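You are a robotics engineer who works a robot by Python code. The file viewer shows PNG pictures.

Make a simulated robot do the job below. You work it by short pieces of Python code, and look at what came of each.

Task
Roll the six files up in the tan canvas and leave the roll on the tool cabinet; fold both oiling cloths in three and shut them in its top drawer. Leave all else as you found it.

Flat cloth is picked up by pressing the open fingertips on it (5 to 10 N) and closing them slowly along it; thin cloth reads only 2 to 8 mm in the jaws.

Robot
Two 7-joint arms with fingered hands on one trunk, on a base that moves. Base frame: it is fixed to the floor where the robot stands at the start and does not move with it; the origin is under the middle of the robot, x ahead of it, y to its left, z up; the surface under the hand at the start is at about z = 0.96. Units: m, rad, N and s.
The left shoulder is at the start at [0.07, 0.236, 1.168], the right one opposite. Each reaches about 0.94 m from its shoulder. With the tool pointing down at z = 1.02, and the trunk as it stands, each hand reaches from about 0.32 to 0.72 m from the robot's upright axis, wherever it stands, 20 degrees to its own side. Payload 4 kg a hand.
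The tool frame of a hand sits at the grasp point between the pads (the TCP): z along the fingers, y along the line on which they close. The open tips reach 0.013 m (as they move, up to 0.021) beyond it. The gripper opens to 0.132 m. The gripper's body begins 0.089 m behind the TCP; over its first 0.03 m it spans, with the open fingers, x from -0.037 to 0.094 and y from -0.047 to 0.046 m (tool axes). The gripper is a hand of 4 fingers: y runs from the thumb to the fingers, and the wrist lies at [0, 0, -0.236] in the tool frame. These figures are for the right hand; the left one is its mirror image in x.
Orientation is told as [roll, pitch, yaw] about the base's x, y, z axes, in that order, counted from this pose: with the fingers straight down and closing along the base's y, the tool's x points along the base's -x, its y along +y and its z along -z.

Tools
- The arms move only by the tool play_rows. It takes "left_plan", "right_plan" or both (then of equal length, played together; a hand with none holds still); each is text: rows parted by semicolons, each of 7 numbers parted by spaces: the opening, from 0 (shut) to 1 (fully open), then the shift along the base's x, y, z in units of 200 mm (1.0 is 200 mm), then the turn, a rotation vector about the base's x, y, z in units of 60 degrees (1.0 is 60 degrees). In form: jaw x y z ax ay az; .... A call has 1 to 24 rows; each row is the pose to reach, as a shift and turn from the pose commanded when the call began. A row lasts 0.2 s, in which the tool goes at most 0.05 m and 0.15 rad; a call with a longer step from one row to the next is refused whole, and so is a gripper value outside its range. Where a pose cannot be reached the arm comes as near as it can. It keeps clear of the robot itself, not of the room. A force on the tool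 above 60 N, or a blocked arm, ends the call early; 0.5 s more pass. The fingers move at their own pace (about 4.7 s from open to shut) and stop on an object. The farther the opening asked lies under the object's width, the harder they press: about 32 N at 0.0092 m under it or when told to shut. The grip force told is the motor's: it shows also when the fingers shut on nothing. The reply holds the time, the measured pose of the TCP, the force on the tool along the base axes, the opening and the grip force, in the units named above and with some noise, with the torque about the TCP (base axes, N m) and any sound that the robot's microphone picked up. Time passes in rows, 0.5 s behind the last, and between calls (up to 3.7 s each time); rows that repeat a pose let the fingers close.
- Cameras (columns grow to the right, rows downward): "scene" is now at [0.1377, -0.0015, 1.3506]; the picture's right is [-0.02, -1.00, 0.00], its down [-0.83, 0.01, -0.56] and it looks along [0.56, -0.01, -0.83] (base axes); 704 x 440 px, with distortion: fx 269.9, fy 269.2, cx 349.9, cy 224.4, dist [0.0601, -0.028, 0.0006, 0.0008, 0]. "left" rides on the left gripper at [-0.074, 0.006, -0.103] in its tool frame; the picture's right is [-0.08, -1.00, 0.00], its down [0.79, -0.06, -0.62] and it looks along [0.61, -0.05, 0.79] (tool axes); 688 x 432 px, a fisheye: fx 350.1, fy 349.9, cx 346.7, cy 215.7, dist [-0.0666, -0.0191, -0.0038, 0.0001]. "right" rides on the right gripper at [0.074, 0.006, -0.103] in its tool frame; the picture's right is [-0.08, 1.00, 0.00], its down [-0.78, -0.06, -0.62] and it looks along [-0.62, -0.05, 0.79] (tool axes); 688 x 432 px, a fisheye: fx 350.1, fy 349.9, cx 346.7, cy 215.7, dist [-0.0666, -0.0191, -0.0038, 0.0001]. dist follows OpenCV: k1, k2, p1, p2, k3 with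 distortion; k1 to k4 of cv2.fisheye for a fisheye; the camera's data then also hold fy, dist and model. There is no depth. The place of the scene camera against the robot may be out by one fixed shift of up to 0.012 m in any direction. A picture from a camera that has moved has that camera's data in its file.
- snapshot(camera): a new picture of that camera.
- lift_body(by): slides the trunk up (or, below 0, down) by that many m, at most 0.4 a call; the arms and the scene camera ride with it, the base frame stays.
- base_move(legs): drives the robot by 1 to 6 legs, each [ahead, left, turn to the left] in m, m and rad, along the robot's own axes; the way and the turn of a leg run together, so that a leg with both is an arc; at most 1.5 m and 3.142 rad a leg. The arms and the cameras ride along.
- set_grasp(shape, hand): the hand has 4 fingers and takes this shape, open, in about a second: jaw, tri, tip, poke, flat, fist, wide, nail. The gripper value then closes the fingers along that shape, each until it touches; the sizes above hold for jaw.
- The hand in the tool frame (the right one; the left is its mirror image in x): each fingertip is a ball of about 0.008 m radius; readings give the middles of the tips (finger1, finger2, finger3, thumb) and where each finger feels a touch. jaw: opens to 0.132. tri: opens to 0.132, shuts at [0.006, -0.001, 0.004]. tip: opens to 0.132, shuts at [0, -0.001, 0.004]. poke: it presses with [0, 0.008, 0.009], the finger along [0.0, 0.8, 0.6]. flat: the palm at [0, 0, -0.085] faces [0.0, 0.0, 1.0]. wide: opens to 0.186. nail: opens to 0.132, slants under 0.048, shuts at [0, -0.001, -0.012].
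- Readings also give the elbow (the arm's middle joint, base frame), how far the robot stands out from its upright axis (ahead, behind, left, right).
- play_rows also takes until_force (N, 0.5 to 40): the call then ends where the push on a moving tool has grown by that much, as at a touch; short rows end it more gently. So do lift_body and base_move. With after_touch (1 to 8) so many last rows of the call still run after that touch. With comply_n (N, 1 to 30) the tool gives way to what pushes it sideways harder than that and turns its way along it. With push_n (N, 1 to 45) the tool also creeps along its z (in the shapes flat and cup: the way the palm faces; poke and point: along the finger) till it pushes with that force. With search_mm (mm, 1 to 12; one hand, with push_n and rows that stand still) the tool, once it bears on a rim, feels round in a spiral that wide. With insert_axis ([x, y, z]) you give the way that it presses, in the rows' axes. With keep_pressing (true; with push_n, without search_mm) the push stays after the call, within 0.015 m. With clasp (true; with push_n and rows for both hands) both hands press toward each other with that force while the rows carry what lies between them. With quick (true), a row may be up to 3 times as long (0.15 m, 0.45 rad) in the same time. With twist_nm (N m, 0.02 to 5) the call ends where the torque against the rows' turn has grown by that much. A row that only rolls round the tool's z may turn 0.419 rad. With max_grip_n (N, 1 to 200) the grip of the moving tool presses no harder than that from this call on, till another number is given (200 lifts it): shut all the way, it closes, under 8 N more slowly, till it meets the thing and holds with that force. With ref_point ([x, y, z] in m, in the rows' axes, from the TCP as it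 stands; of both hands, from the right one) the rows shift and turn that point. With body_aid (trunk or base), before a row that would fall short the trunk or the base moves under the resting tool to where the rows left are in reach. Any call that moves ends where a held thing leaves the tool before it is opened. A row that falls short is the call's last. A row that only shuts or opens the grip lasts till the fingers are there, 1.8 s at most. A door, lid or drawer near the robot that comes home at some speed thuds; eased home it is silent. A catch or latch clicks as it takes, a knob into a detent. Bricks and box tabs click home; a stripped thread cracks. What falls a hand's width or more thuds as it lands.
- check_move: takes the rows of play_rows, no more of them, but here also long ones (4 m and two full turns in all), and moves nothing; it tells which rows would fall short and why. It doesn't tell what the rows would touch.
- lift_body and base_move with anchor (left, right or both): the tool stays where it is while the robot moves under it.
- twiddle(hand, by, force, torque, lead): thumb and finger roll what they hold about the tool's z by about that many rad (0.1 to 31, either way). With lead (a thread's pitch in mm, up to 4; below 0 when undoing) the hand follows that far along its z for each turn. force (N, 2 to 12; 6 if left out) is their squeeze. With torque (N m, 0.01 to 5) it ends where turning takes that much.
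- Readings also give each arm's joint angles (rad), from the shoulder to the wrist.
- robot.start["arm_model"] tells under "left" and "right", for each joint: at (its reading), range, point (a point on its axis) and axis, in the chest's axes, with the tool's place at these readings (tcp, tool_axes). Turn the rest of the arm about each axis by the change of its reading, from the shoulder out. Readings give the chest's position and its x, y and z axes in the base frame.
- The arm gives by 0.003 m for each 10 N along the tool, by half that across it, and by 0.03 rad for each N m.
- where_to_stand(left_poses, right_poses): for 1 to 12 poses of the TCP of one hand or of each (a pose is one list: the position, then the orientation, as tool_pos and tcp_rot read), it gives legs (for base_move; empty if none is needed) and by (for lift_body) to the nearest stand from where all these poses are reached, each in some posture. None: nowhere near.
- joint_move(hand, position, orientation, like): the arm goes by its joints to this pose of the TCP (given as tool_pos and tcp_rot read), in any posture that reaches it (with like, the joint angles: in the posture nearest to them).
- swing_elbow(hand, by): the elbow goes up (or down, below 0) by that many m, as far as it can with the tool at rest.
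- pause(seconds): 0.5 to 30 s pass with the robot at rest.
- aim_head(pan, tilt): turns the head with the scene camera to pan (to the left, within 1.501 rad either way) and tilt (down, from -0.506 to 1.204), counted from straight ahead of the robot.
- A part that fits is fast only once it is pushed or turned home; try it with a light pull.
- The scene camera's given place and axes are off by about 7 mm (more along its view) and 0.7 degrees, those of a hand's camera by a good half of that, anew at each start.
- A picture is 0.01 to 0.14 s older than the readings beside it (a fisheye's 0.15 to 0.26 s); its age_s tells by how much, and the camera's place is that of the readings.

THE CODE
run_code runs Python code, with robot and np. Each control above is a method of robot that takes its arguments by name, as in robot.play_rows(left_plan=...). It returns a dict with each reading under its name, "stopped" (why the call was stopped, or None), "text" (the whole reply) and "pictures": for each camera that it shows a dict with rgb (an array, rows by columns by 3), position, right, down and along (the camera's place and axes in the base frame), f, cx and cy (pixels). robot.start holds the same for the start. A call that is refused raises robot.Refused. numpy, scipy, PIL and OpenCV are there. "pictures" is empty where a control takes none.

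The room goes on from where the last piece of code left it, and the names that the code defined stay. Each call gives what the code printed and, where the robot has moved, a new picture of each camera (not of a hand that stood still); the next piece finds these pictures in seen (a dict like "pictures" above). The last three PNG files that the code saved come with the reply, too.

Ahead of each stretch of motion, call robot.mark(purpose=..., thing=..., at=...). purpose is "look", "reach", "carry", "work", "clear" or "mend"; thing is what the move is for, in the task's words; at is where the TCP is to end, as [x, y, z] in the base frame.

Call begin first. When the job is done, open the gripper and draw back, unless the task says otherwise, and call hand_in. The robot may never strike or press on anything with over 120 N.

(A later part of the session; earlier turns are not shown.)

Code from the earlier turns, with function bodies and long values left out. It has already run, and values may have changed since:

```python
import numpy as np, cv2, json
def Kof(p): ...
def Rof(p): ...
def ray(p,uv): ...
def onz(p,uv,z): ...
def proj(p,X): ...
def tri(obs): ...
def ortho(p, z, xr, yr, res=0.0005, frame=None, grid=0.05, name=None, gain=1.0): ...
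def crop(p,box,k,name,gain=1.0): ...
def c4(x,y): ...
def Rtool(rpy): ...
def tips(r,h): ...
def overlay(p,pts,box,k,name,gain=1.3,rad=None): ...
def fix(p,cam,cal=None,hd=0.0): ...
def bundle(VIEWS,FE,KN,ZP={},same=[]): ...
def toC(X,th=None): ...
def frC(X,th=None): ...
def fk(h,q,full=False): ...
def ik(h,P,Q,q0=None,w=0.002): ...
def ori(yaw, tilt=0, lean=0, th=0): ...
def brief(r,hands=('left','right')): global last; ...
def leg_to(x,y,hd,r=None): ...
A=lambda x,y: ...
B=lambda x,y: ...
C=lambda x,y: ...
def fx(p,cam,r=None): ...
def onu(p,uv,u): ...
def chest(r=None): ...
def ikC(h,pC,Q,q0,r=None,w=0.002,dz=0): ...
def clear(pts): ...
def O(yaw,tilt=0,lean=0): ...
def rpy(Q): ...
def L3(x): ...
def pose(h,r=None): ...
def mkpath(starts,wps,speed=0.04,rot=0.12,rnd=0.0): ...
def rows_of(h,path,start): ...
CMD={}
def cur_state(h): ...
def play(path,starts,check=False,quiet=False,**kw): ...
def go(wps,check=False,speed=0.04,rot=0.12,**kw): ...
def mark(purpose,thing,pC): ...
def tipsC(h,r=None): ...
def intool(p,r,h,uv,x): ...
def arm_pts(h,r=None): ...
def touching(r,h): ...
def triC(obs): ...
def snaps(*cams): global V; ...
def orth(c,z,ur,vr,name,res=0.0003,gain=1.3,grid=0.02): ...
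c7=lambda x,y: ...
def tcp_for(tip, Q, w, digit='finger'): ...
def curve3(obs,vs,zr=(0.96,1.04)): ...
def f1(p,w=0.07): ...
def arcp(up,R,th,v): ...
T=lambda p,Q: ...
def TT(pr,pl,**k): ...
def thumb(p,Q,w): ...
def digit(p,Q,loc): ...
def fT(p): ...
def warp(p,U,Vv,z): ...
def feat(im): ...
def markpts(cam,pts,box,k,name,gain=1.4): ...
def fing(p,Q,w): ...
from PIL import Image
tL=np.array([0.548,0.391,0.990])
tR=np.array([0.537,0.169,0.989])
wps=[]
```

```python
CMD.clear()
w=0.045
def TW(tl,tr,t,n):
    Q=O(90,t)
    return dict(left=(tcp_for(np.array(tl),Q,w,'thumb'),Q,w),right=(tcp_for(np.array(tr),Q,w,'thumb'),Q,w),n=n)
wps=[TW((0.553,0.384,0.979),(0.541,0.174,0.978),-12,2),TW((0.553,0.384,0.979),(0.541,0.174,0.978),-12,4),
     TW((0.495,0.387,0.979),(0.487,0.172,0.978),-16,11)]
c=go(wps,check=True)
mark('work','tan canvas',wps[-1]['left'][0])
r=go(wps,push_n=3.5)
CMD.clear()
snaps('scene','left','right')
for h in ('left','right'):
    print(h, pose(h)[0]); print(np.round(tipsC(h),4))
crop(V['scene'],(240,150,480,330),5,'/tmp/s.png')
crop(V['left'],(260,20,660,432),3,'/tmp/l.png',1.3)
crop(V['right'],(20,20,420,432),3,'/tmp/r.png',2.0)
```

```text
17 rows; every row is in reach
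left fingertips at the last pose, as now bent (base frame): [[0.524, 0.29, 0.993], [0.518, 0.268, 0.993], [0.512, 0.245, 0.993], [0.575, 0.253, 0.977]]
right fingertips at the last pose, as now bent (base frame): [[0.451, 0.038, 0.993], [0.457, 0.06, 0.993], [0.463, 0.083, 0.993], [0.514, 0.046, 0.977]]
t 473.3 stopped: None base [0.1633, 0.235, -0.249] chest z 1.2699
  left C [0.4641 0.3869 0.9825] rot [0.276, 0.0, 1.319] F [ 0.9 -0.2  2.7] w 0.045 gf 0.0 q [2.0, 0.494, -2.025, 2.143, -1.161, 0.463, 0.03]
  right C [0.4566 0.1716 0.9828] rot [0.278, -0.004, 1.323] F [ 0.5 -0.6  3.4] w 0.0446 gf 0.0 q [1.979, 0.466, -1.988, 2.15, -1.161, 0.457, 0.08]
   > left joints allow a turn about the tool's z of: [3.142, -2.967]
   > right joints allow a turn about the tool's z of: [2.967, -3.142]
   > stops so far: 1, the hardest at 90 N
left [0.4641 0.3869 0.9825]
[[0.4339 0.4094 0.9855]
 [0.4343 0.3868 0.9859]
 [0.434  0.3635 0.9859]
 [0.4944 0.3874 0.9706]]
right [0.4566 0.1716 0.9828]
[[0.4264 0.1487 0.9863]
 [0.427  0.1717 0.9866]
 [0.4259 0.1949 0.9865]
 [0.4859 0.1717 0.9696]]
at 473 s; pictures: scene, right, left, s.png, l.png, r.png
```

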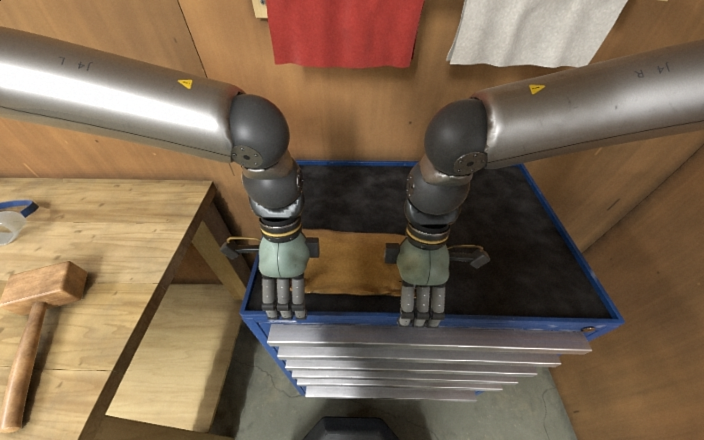

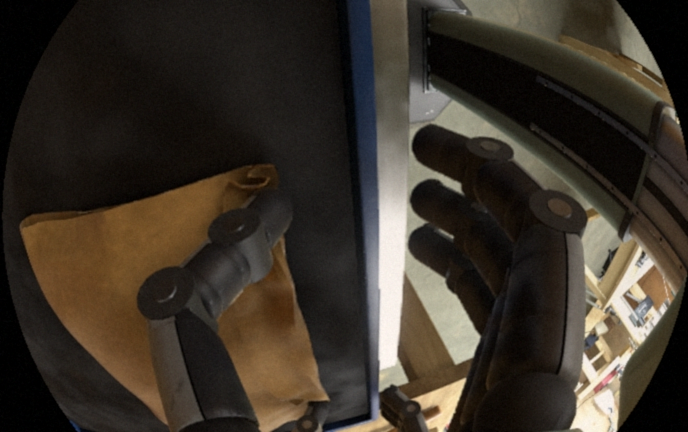

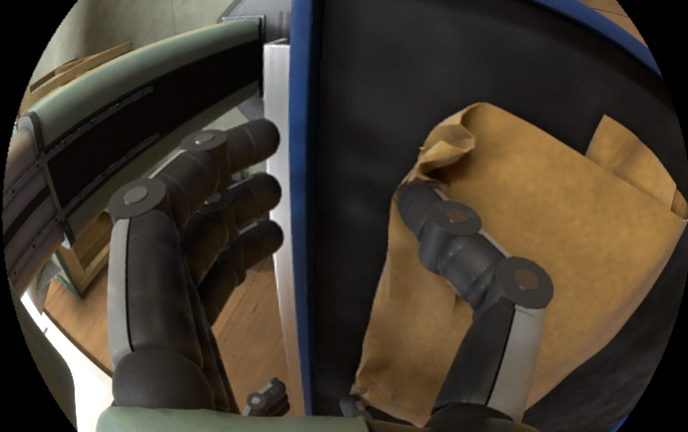

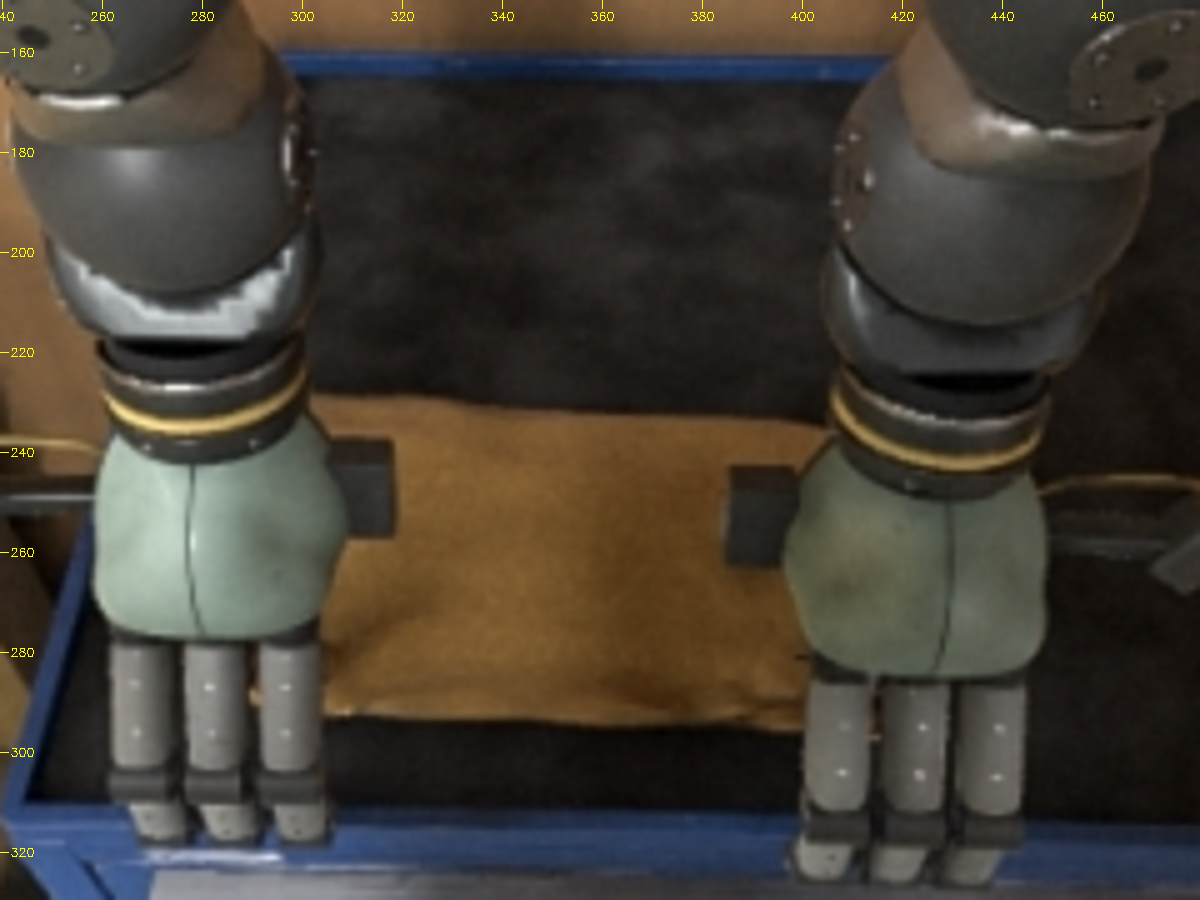

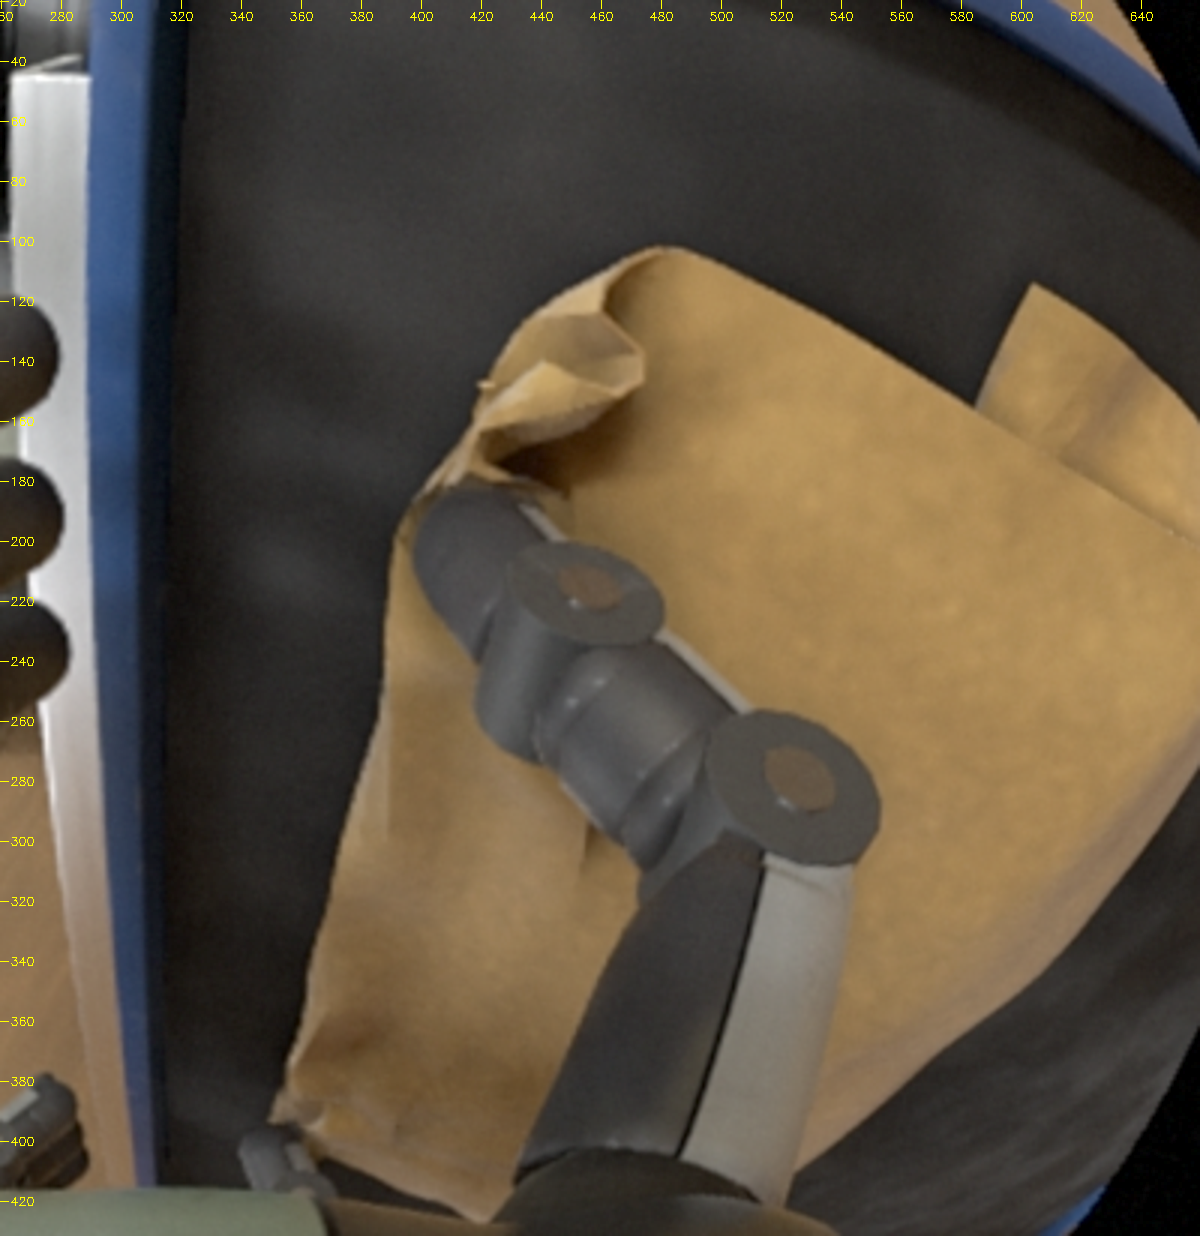

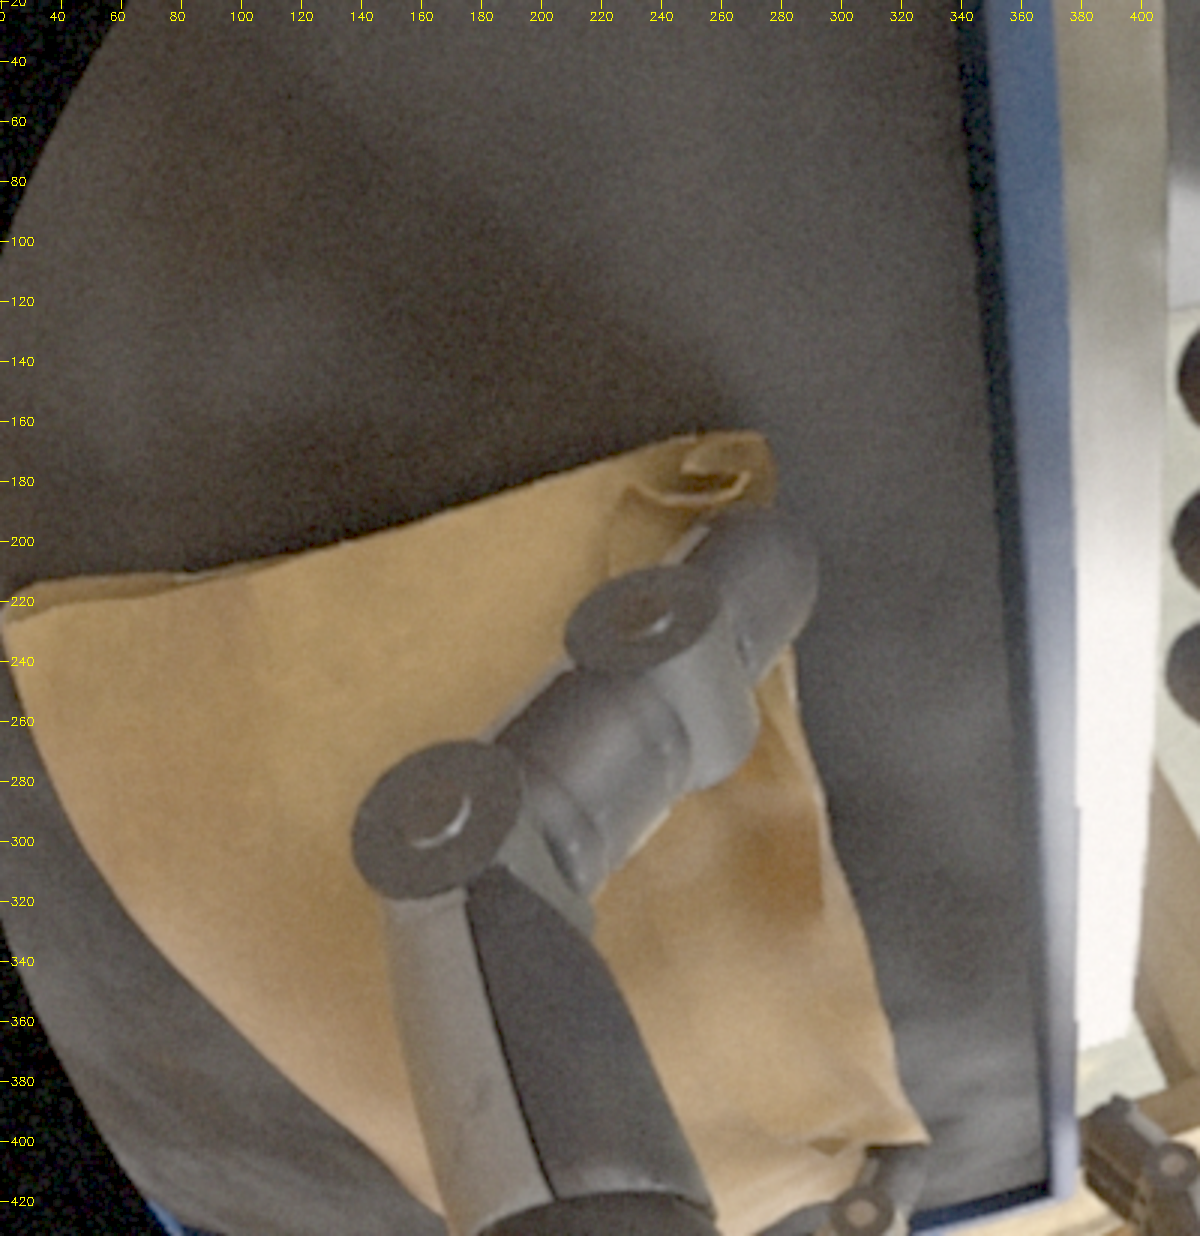

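```python
orth('scene',0.968,(0.42,0.72),(0.08,0.50),'/tmp/o.png',0.0004,1.2)
orth('left',0.965,(0.44,0.70),(0.24,0.48),'/tmp/ol.png',0.00025,1.3)
orth('right',0.965,(0.44,0.70),(0.10,0.34),'/tmp/or.png',0.00025,2.0)
```

```text
at 473 s; pictures: o.png, ol.png, or.png
```

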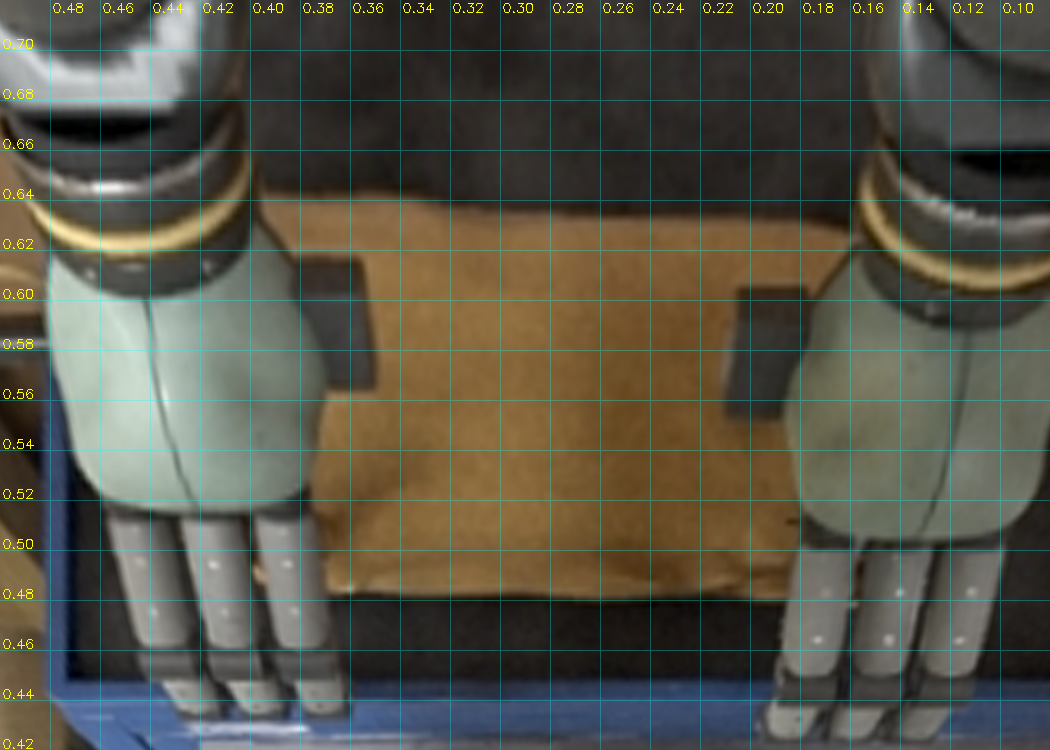

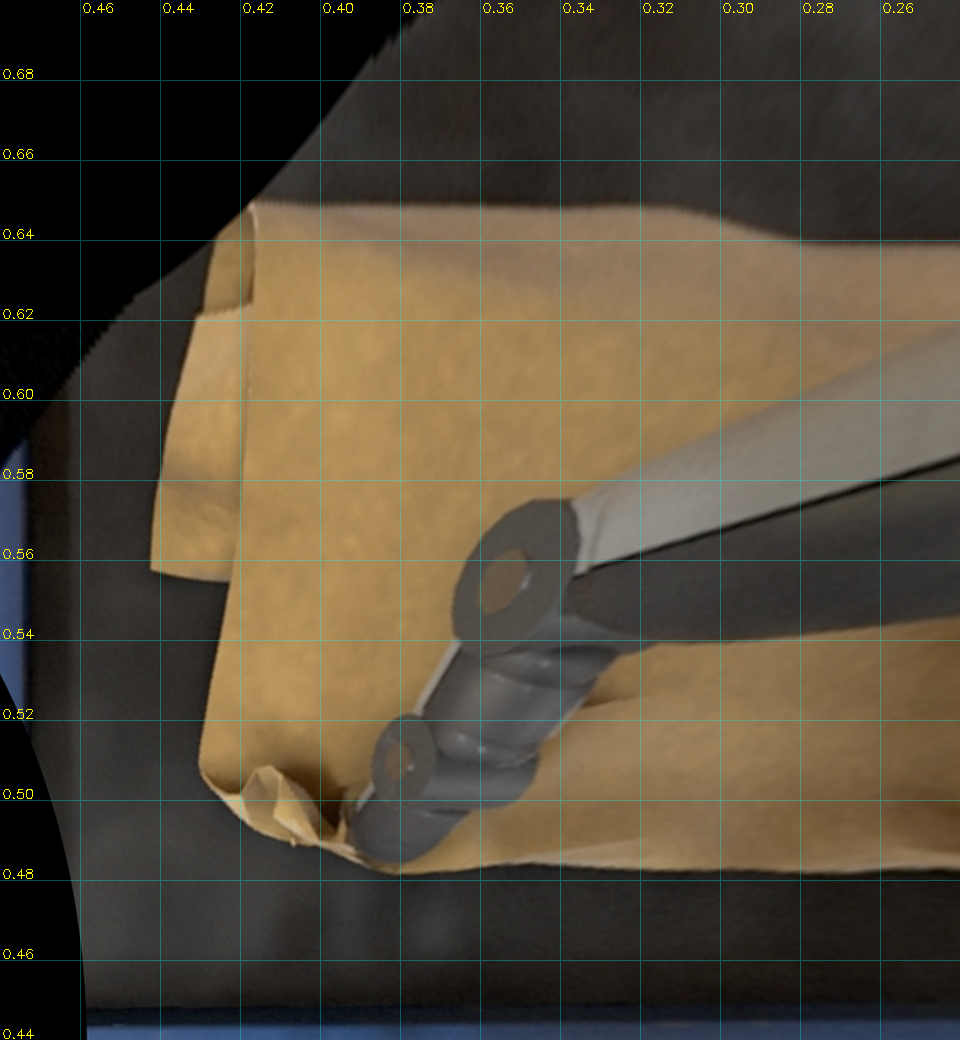

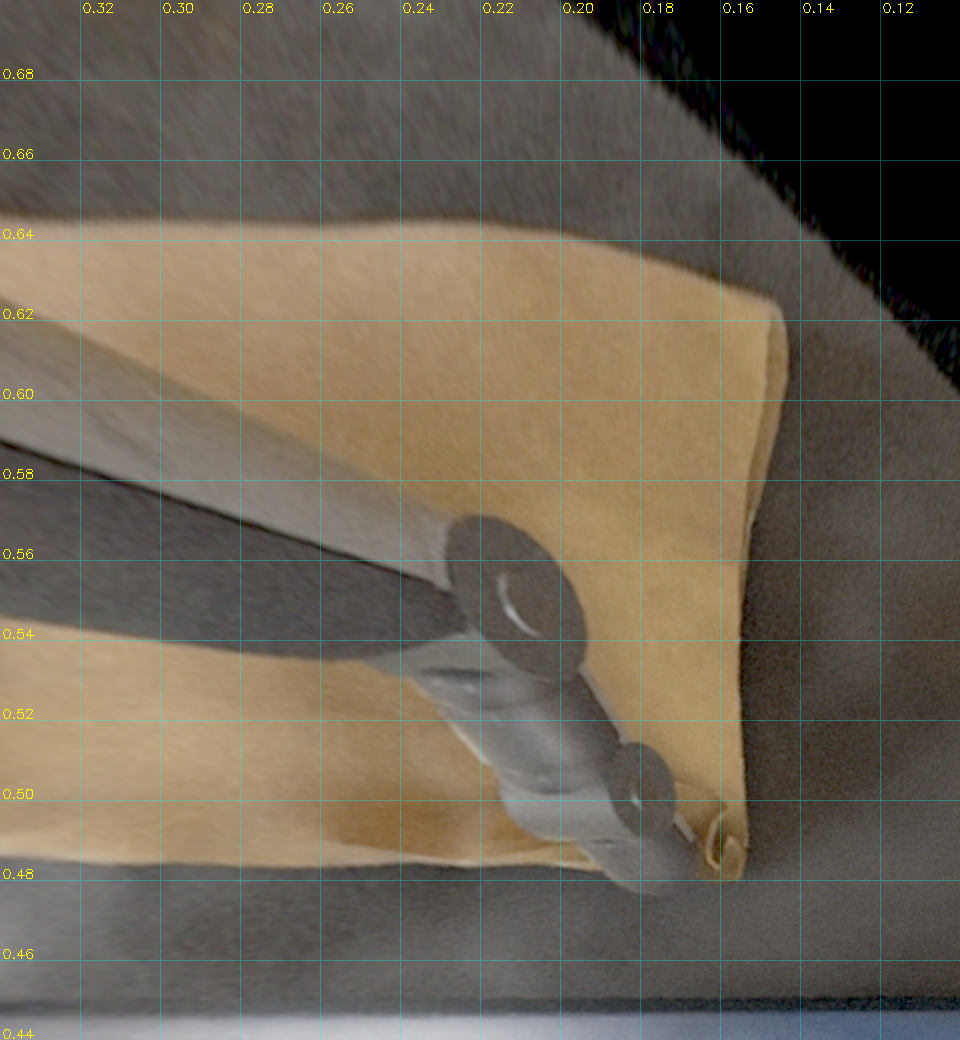

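```python
import os,time
fs=sorted([(os.path.getmtime('/tmp/'+f),f) for f in os.listdir('/tmp') if f.endswith('.png')])
print([(f,int(time.time()-t)) for t,f in fs[-45:]])
def haspic(x,d=0):
    if isinstance(x,dict):
        if 'rgb' in x: return True
        if d<2: return any(haspic(y,d+1) for y in x.values())
    return False
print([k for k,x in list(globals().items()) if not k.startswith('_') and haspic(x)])
```

```text
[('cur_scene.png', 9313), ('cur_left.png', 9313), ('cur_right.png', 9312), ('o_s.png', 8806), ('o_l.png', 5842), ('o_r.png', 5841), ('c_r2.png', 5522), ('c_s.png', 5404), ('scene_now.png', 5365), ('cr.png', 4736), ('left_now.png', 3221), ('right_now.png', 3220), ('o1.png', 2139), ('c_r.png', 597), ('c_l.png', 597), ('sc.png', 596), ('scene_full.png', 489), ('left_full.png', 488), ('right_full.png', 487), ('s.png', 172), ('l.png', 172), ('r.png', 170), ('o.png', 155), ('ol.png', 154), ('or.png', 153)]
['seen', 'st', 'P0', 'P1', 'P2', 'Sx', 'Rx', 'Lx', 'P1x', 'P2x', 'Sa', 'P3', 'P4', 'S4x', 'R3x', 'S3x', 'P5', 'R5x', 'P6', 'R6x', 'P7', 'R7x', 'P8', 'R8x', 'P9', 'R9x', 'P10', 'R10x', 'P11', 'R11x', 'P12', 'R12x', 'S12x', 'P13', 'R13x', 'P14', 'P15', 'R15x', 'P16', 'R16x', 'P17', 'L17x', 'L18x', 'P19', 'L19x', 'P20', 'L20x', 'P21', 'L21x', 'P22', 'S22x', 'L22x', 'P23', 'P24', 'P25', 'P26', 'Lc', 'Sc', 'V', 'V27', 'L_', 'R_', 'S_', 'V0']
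at 473 s; pictures: none, as the robot has not moved
```

```python
import shutil
for a,b in (('o1.png','a1.png'),('left_now.png','a2.png'),('right_now.png','a3.png')):
    Image.open('/tmp/'+a).save('/tmp/'+b)
```

```text
at 473 s; pictures: a1.png, a2.png, a3.png
```

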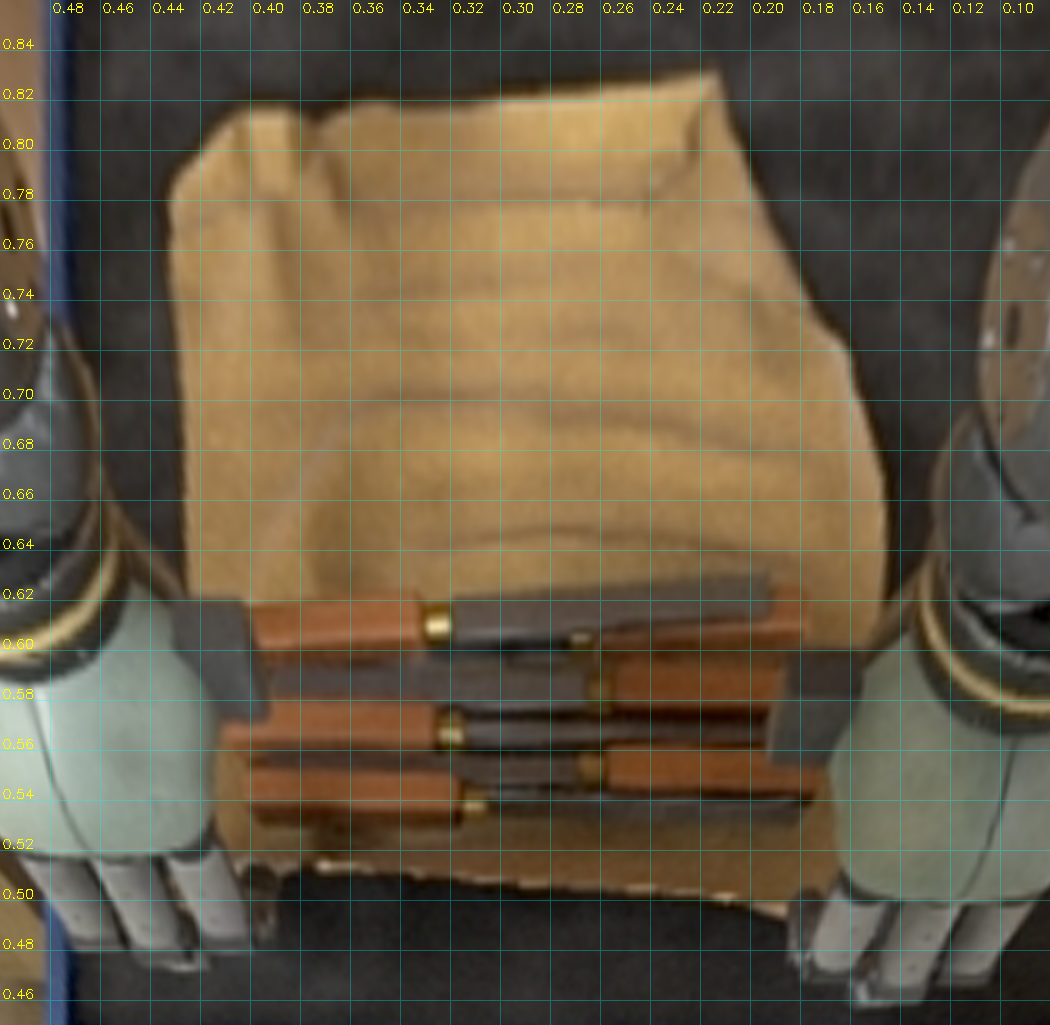

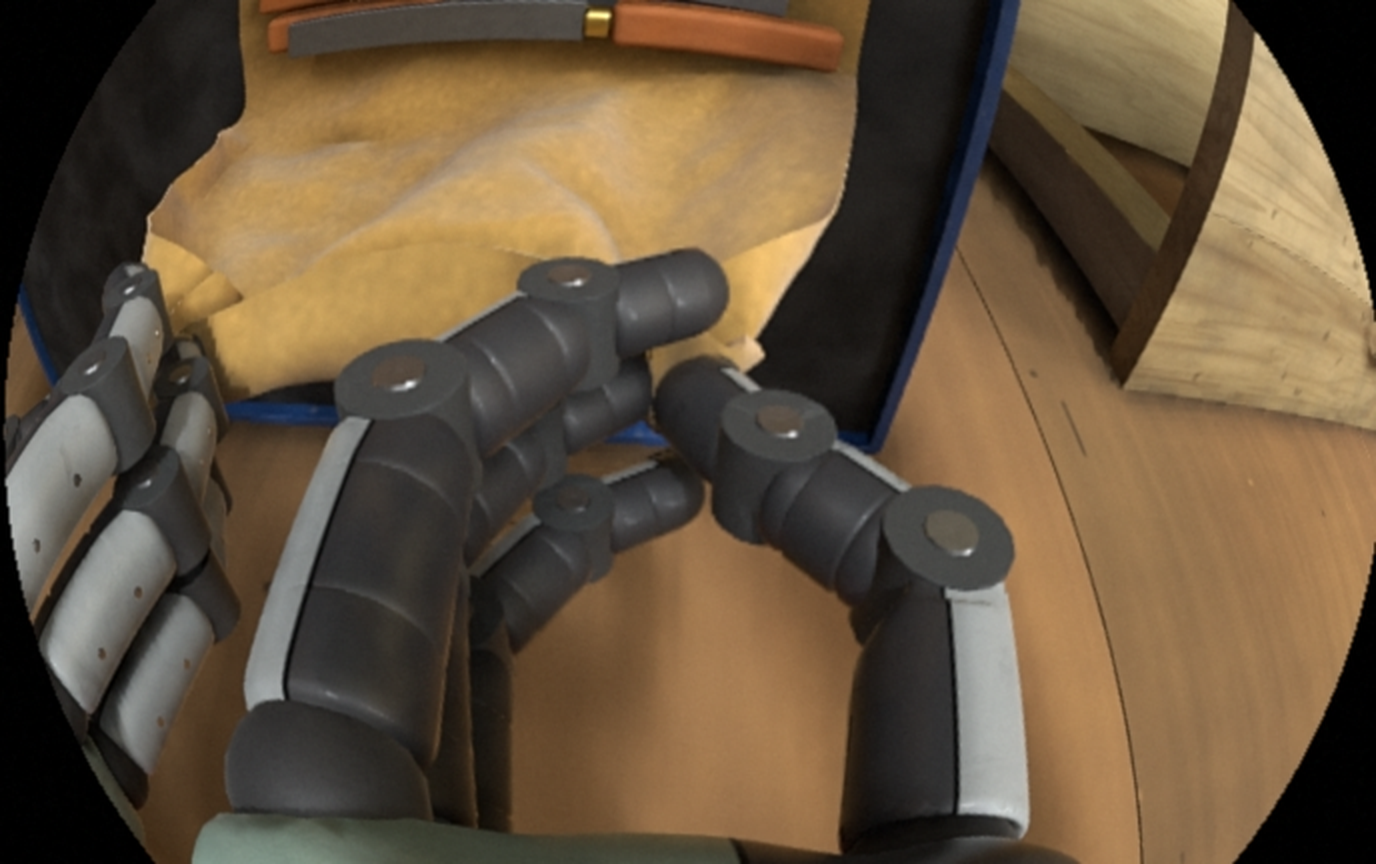

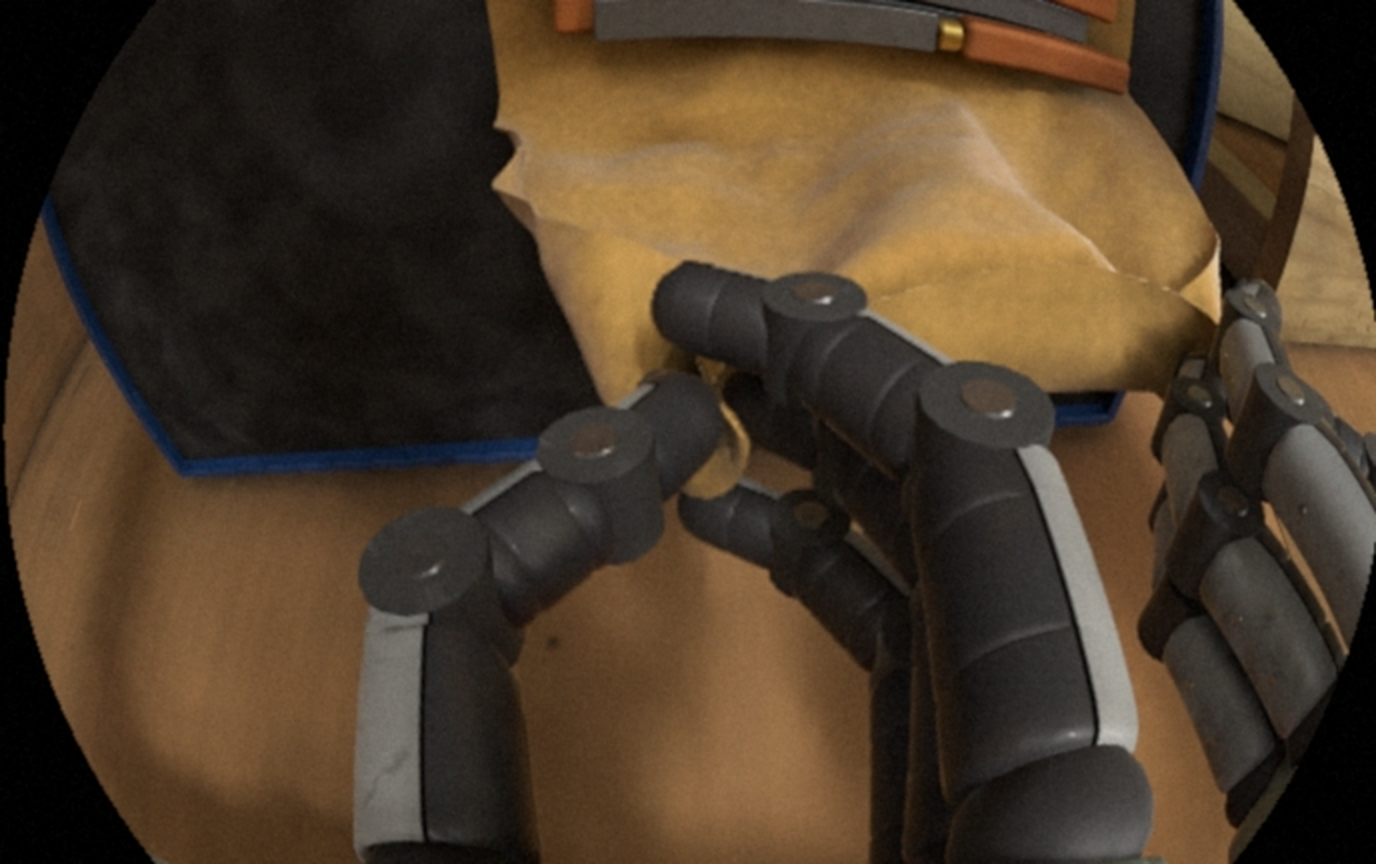

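```python
VA={k:V[k] for k in ('scene','left','right')}
CMD.clear()
pl,pr=pose('left')[0],pose('right')[0]
w=0.043
wps=[dict(left=(pl+[0,0,0.018],O(90,-14),w),right=(pr+[0,0,0.018],O(90,-14),w),n=2),
     dict(left=(np.array([0.51,0.388,1.022]),O(90,0),w),right=(np.array([0.50,0.182,1.022]),O(90,0),w),n=3),
     dict(left=(np.array([0.572,0.388,1.020]),O(90,16),w),right=(np.array([0.555,0.192,1.020]),O(90,16),w),n=3)]
c=go(wps,check=True)
mark('reach','tan canvas',wps[-1]['left'][0])
r=go(wps)
snaps('scene','left','right')
for h in ('left','right'):
    print(h, pose(h)[0]); print(np.round(tipsC(h),4))
crop(V['left'],(160,0,560,432),3,'/tmp/l.png',1.3)
crop(V['right'],(130,0,530,432),3,'/tmp/r.png',2.0)
```

```text
8 rows; every row is in reach
left fingertips at the last pose, as now bent (base frame): [[0.629, 0.264, 1.006], [0.623, 0.242, 1.006], [0.618, 0.219, 1.006], [0.681, 0.227, 1.025]]
right fingertips at the last pose, as now bent (base frame): [[0.553, 0.034, 1.007], [0.559, 0.056, 1.006], [0.564, 0.078, 1.006], [0.616, 0.041, 1.024]]
t 475.5 stopped: None base [0.1633, 0.235, -0.249] chest z 1.2699
  left C [0.5711 0.388  1.0187] rot [-0.27, 0.002, 1.318] F [-0.3  0.4  0.7] w 0.0434 gf 0.0 q [2.124, 0.503, -2.021, 2.231, -1.175, 0.009, 0.099]
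  right C [0.5549 0.192  1.0204] rot [-0.279, 0.002, 1.318] F [ 0.1 -0.3  0.4] w 0.0418 gf 0.0 q [2.108, 0.387, -1.962, 2.238, -1.201, 0.01, 0.237]
   > left joints allow a turn about the tool's z of: [3.142, -2.967]
   > right joints allow a turn about the tool's z of: [2.793, -3.316]
   > stops so far: 1, the hardest at 90 N
left [0.5711 0.388  1.0187]
[[0.5438 0.4106 1.0056]
 [0.5439 0.388  1.0062]
 [0.5437 0.3647 1.0061]
 [0.6019 0.3879 1.0239]]
right [0.5549 0.192  1.0204]
[[0.5272 0.1691 1.0074]
 [0.5277 0.1921 1.0079]
 [0.527  0.2153 1.0071]
 [0.5852 0.1922 1.0256]]
at 476 s; pictures: scene, right, left, l.png, r.png
```

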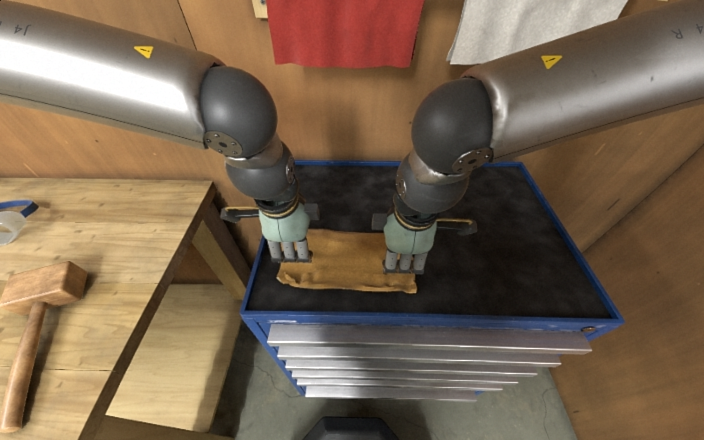

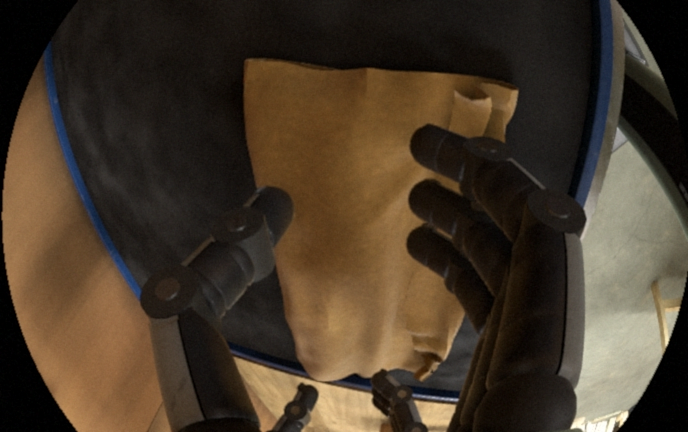

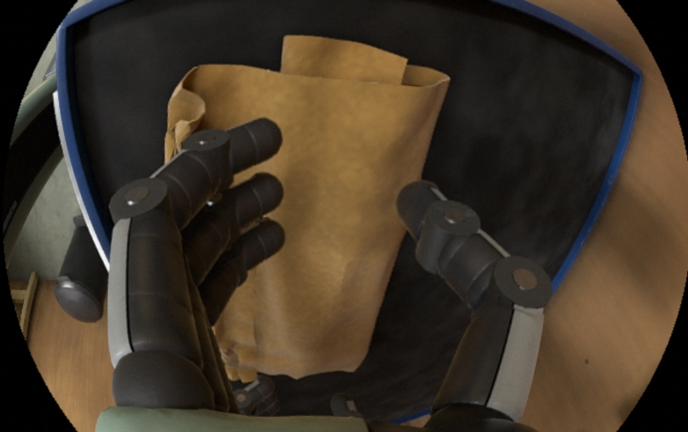

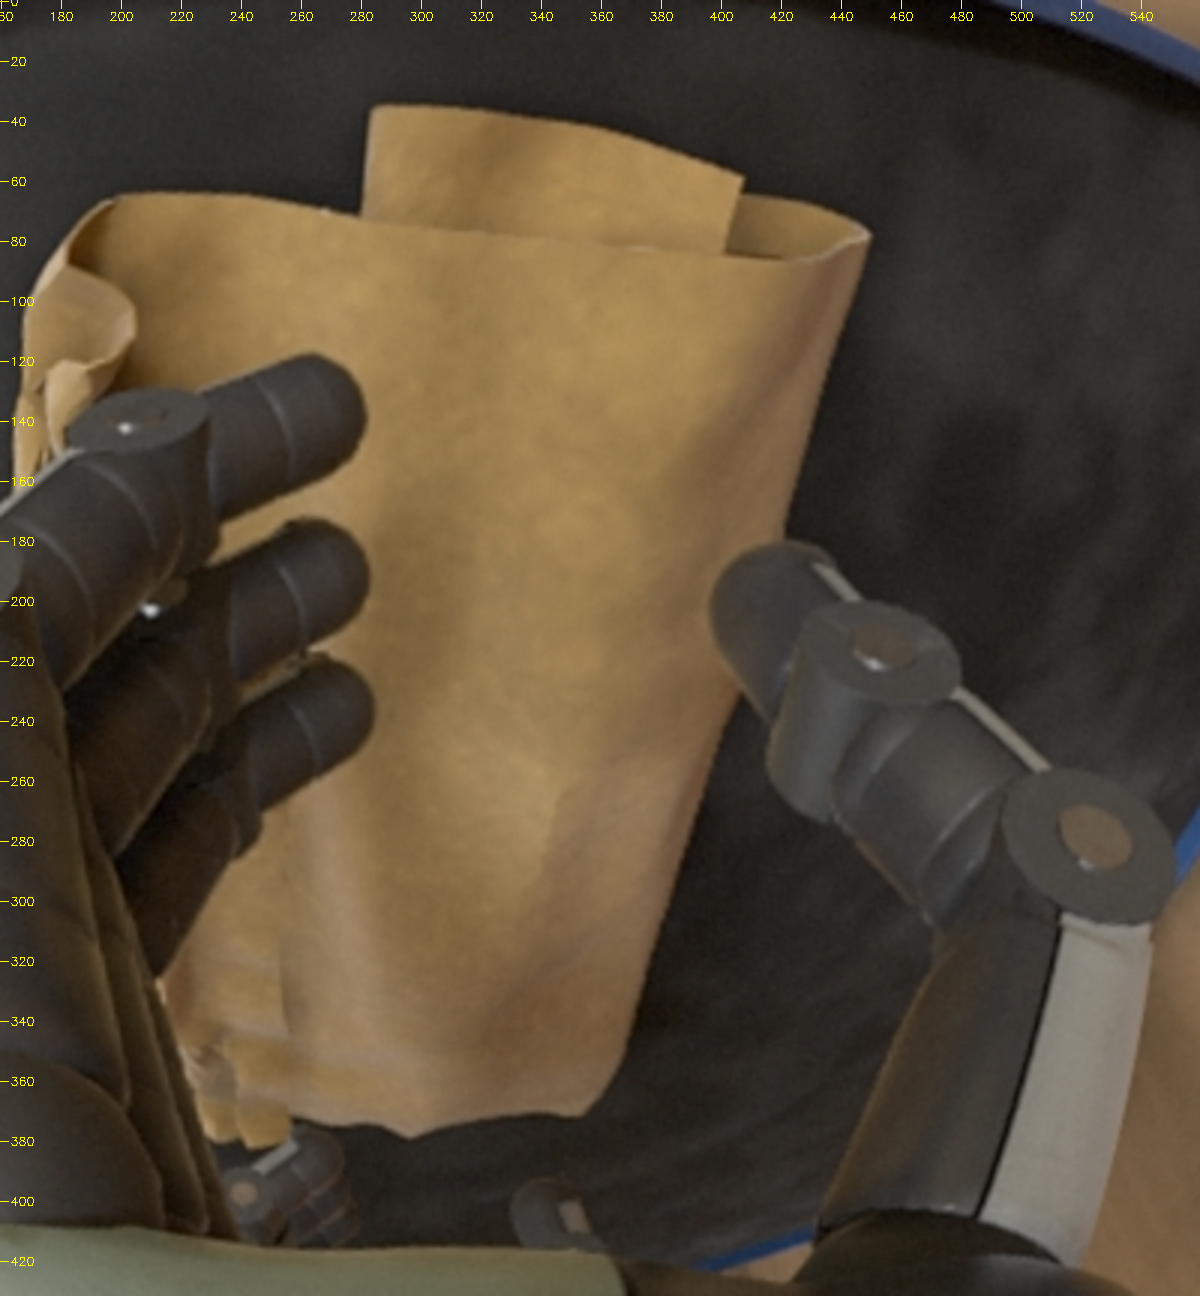

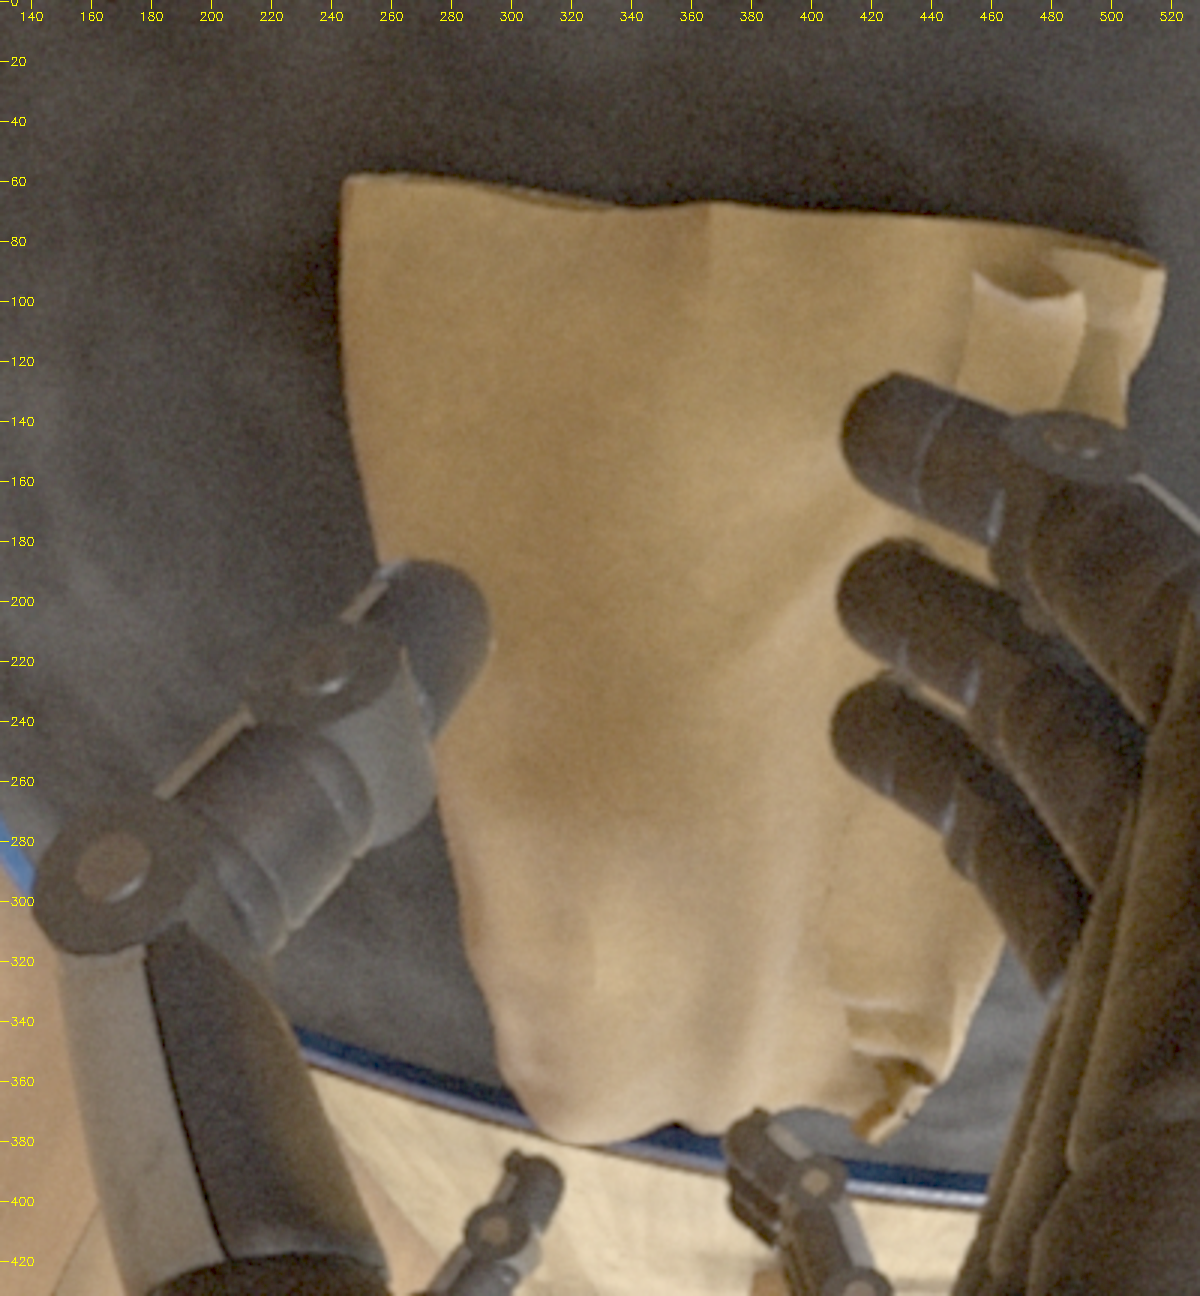

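```python
print('near fold end',triC([(VA['left'],(604,114)),(V['left'],(284,35))]))
print('I corner',triC([(VA['left'],(675,183)),(V['left'],(407,59))]))
print('T x fold',toC(onz(V['left'],(280,72),0.966)))
for nm,uv,z in (('crease',(366,68),0.972),('far fold end',(245,59),0.97),('hem edge',(454,92),0.966),('tail end',(517,90),0.965),('hem edge mid',(408,260),0.966)):
    print('R',nm,np.round(toC(onz(V['right'],uv,z)),4))
orth('scene',0.972,(0.42,0.72),(0.08,0.50),'/tmp/o.png',0.0004,1.3)
orth('left',0.972,(0.44,0.70),(0.14,0.48),'/tmp/ol.png',0.0003,1.4)
orth('right',0.972,(0.44,0.70),(0.10,0.44),'/tmp/or.png',0.0003,2.0)
```

```text
near fold end (array([0.5557, 0.4427, 0.9689]), [0.0004, 0.0004])
I corner (array([0.613 , 0.4326, 0.971 ]), [0.0002, 0.0002])
T x fold [0.5547 0.4242 0.966 ]
R crease [0.5574 0.1499 0.972 ]
R far fold end [0.6188 0.1425 0.97  ]
R hem edge [0.519  0.1605 0.966 ]
R tail end [0.4895 0.1557 0.965 ]
R hem edge mid [0.5374 0.268  0.966 ]
at 476 s; pictures: o.png, ol.png, or.png
```

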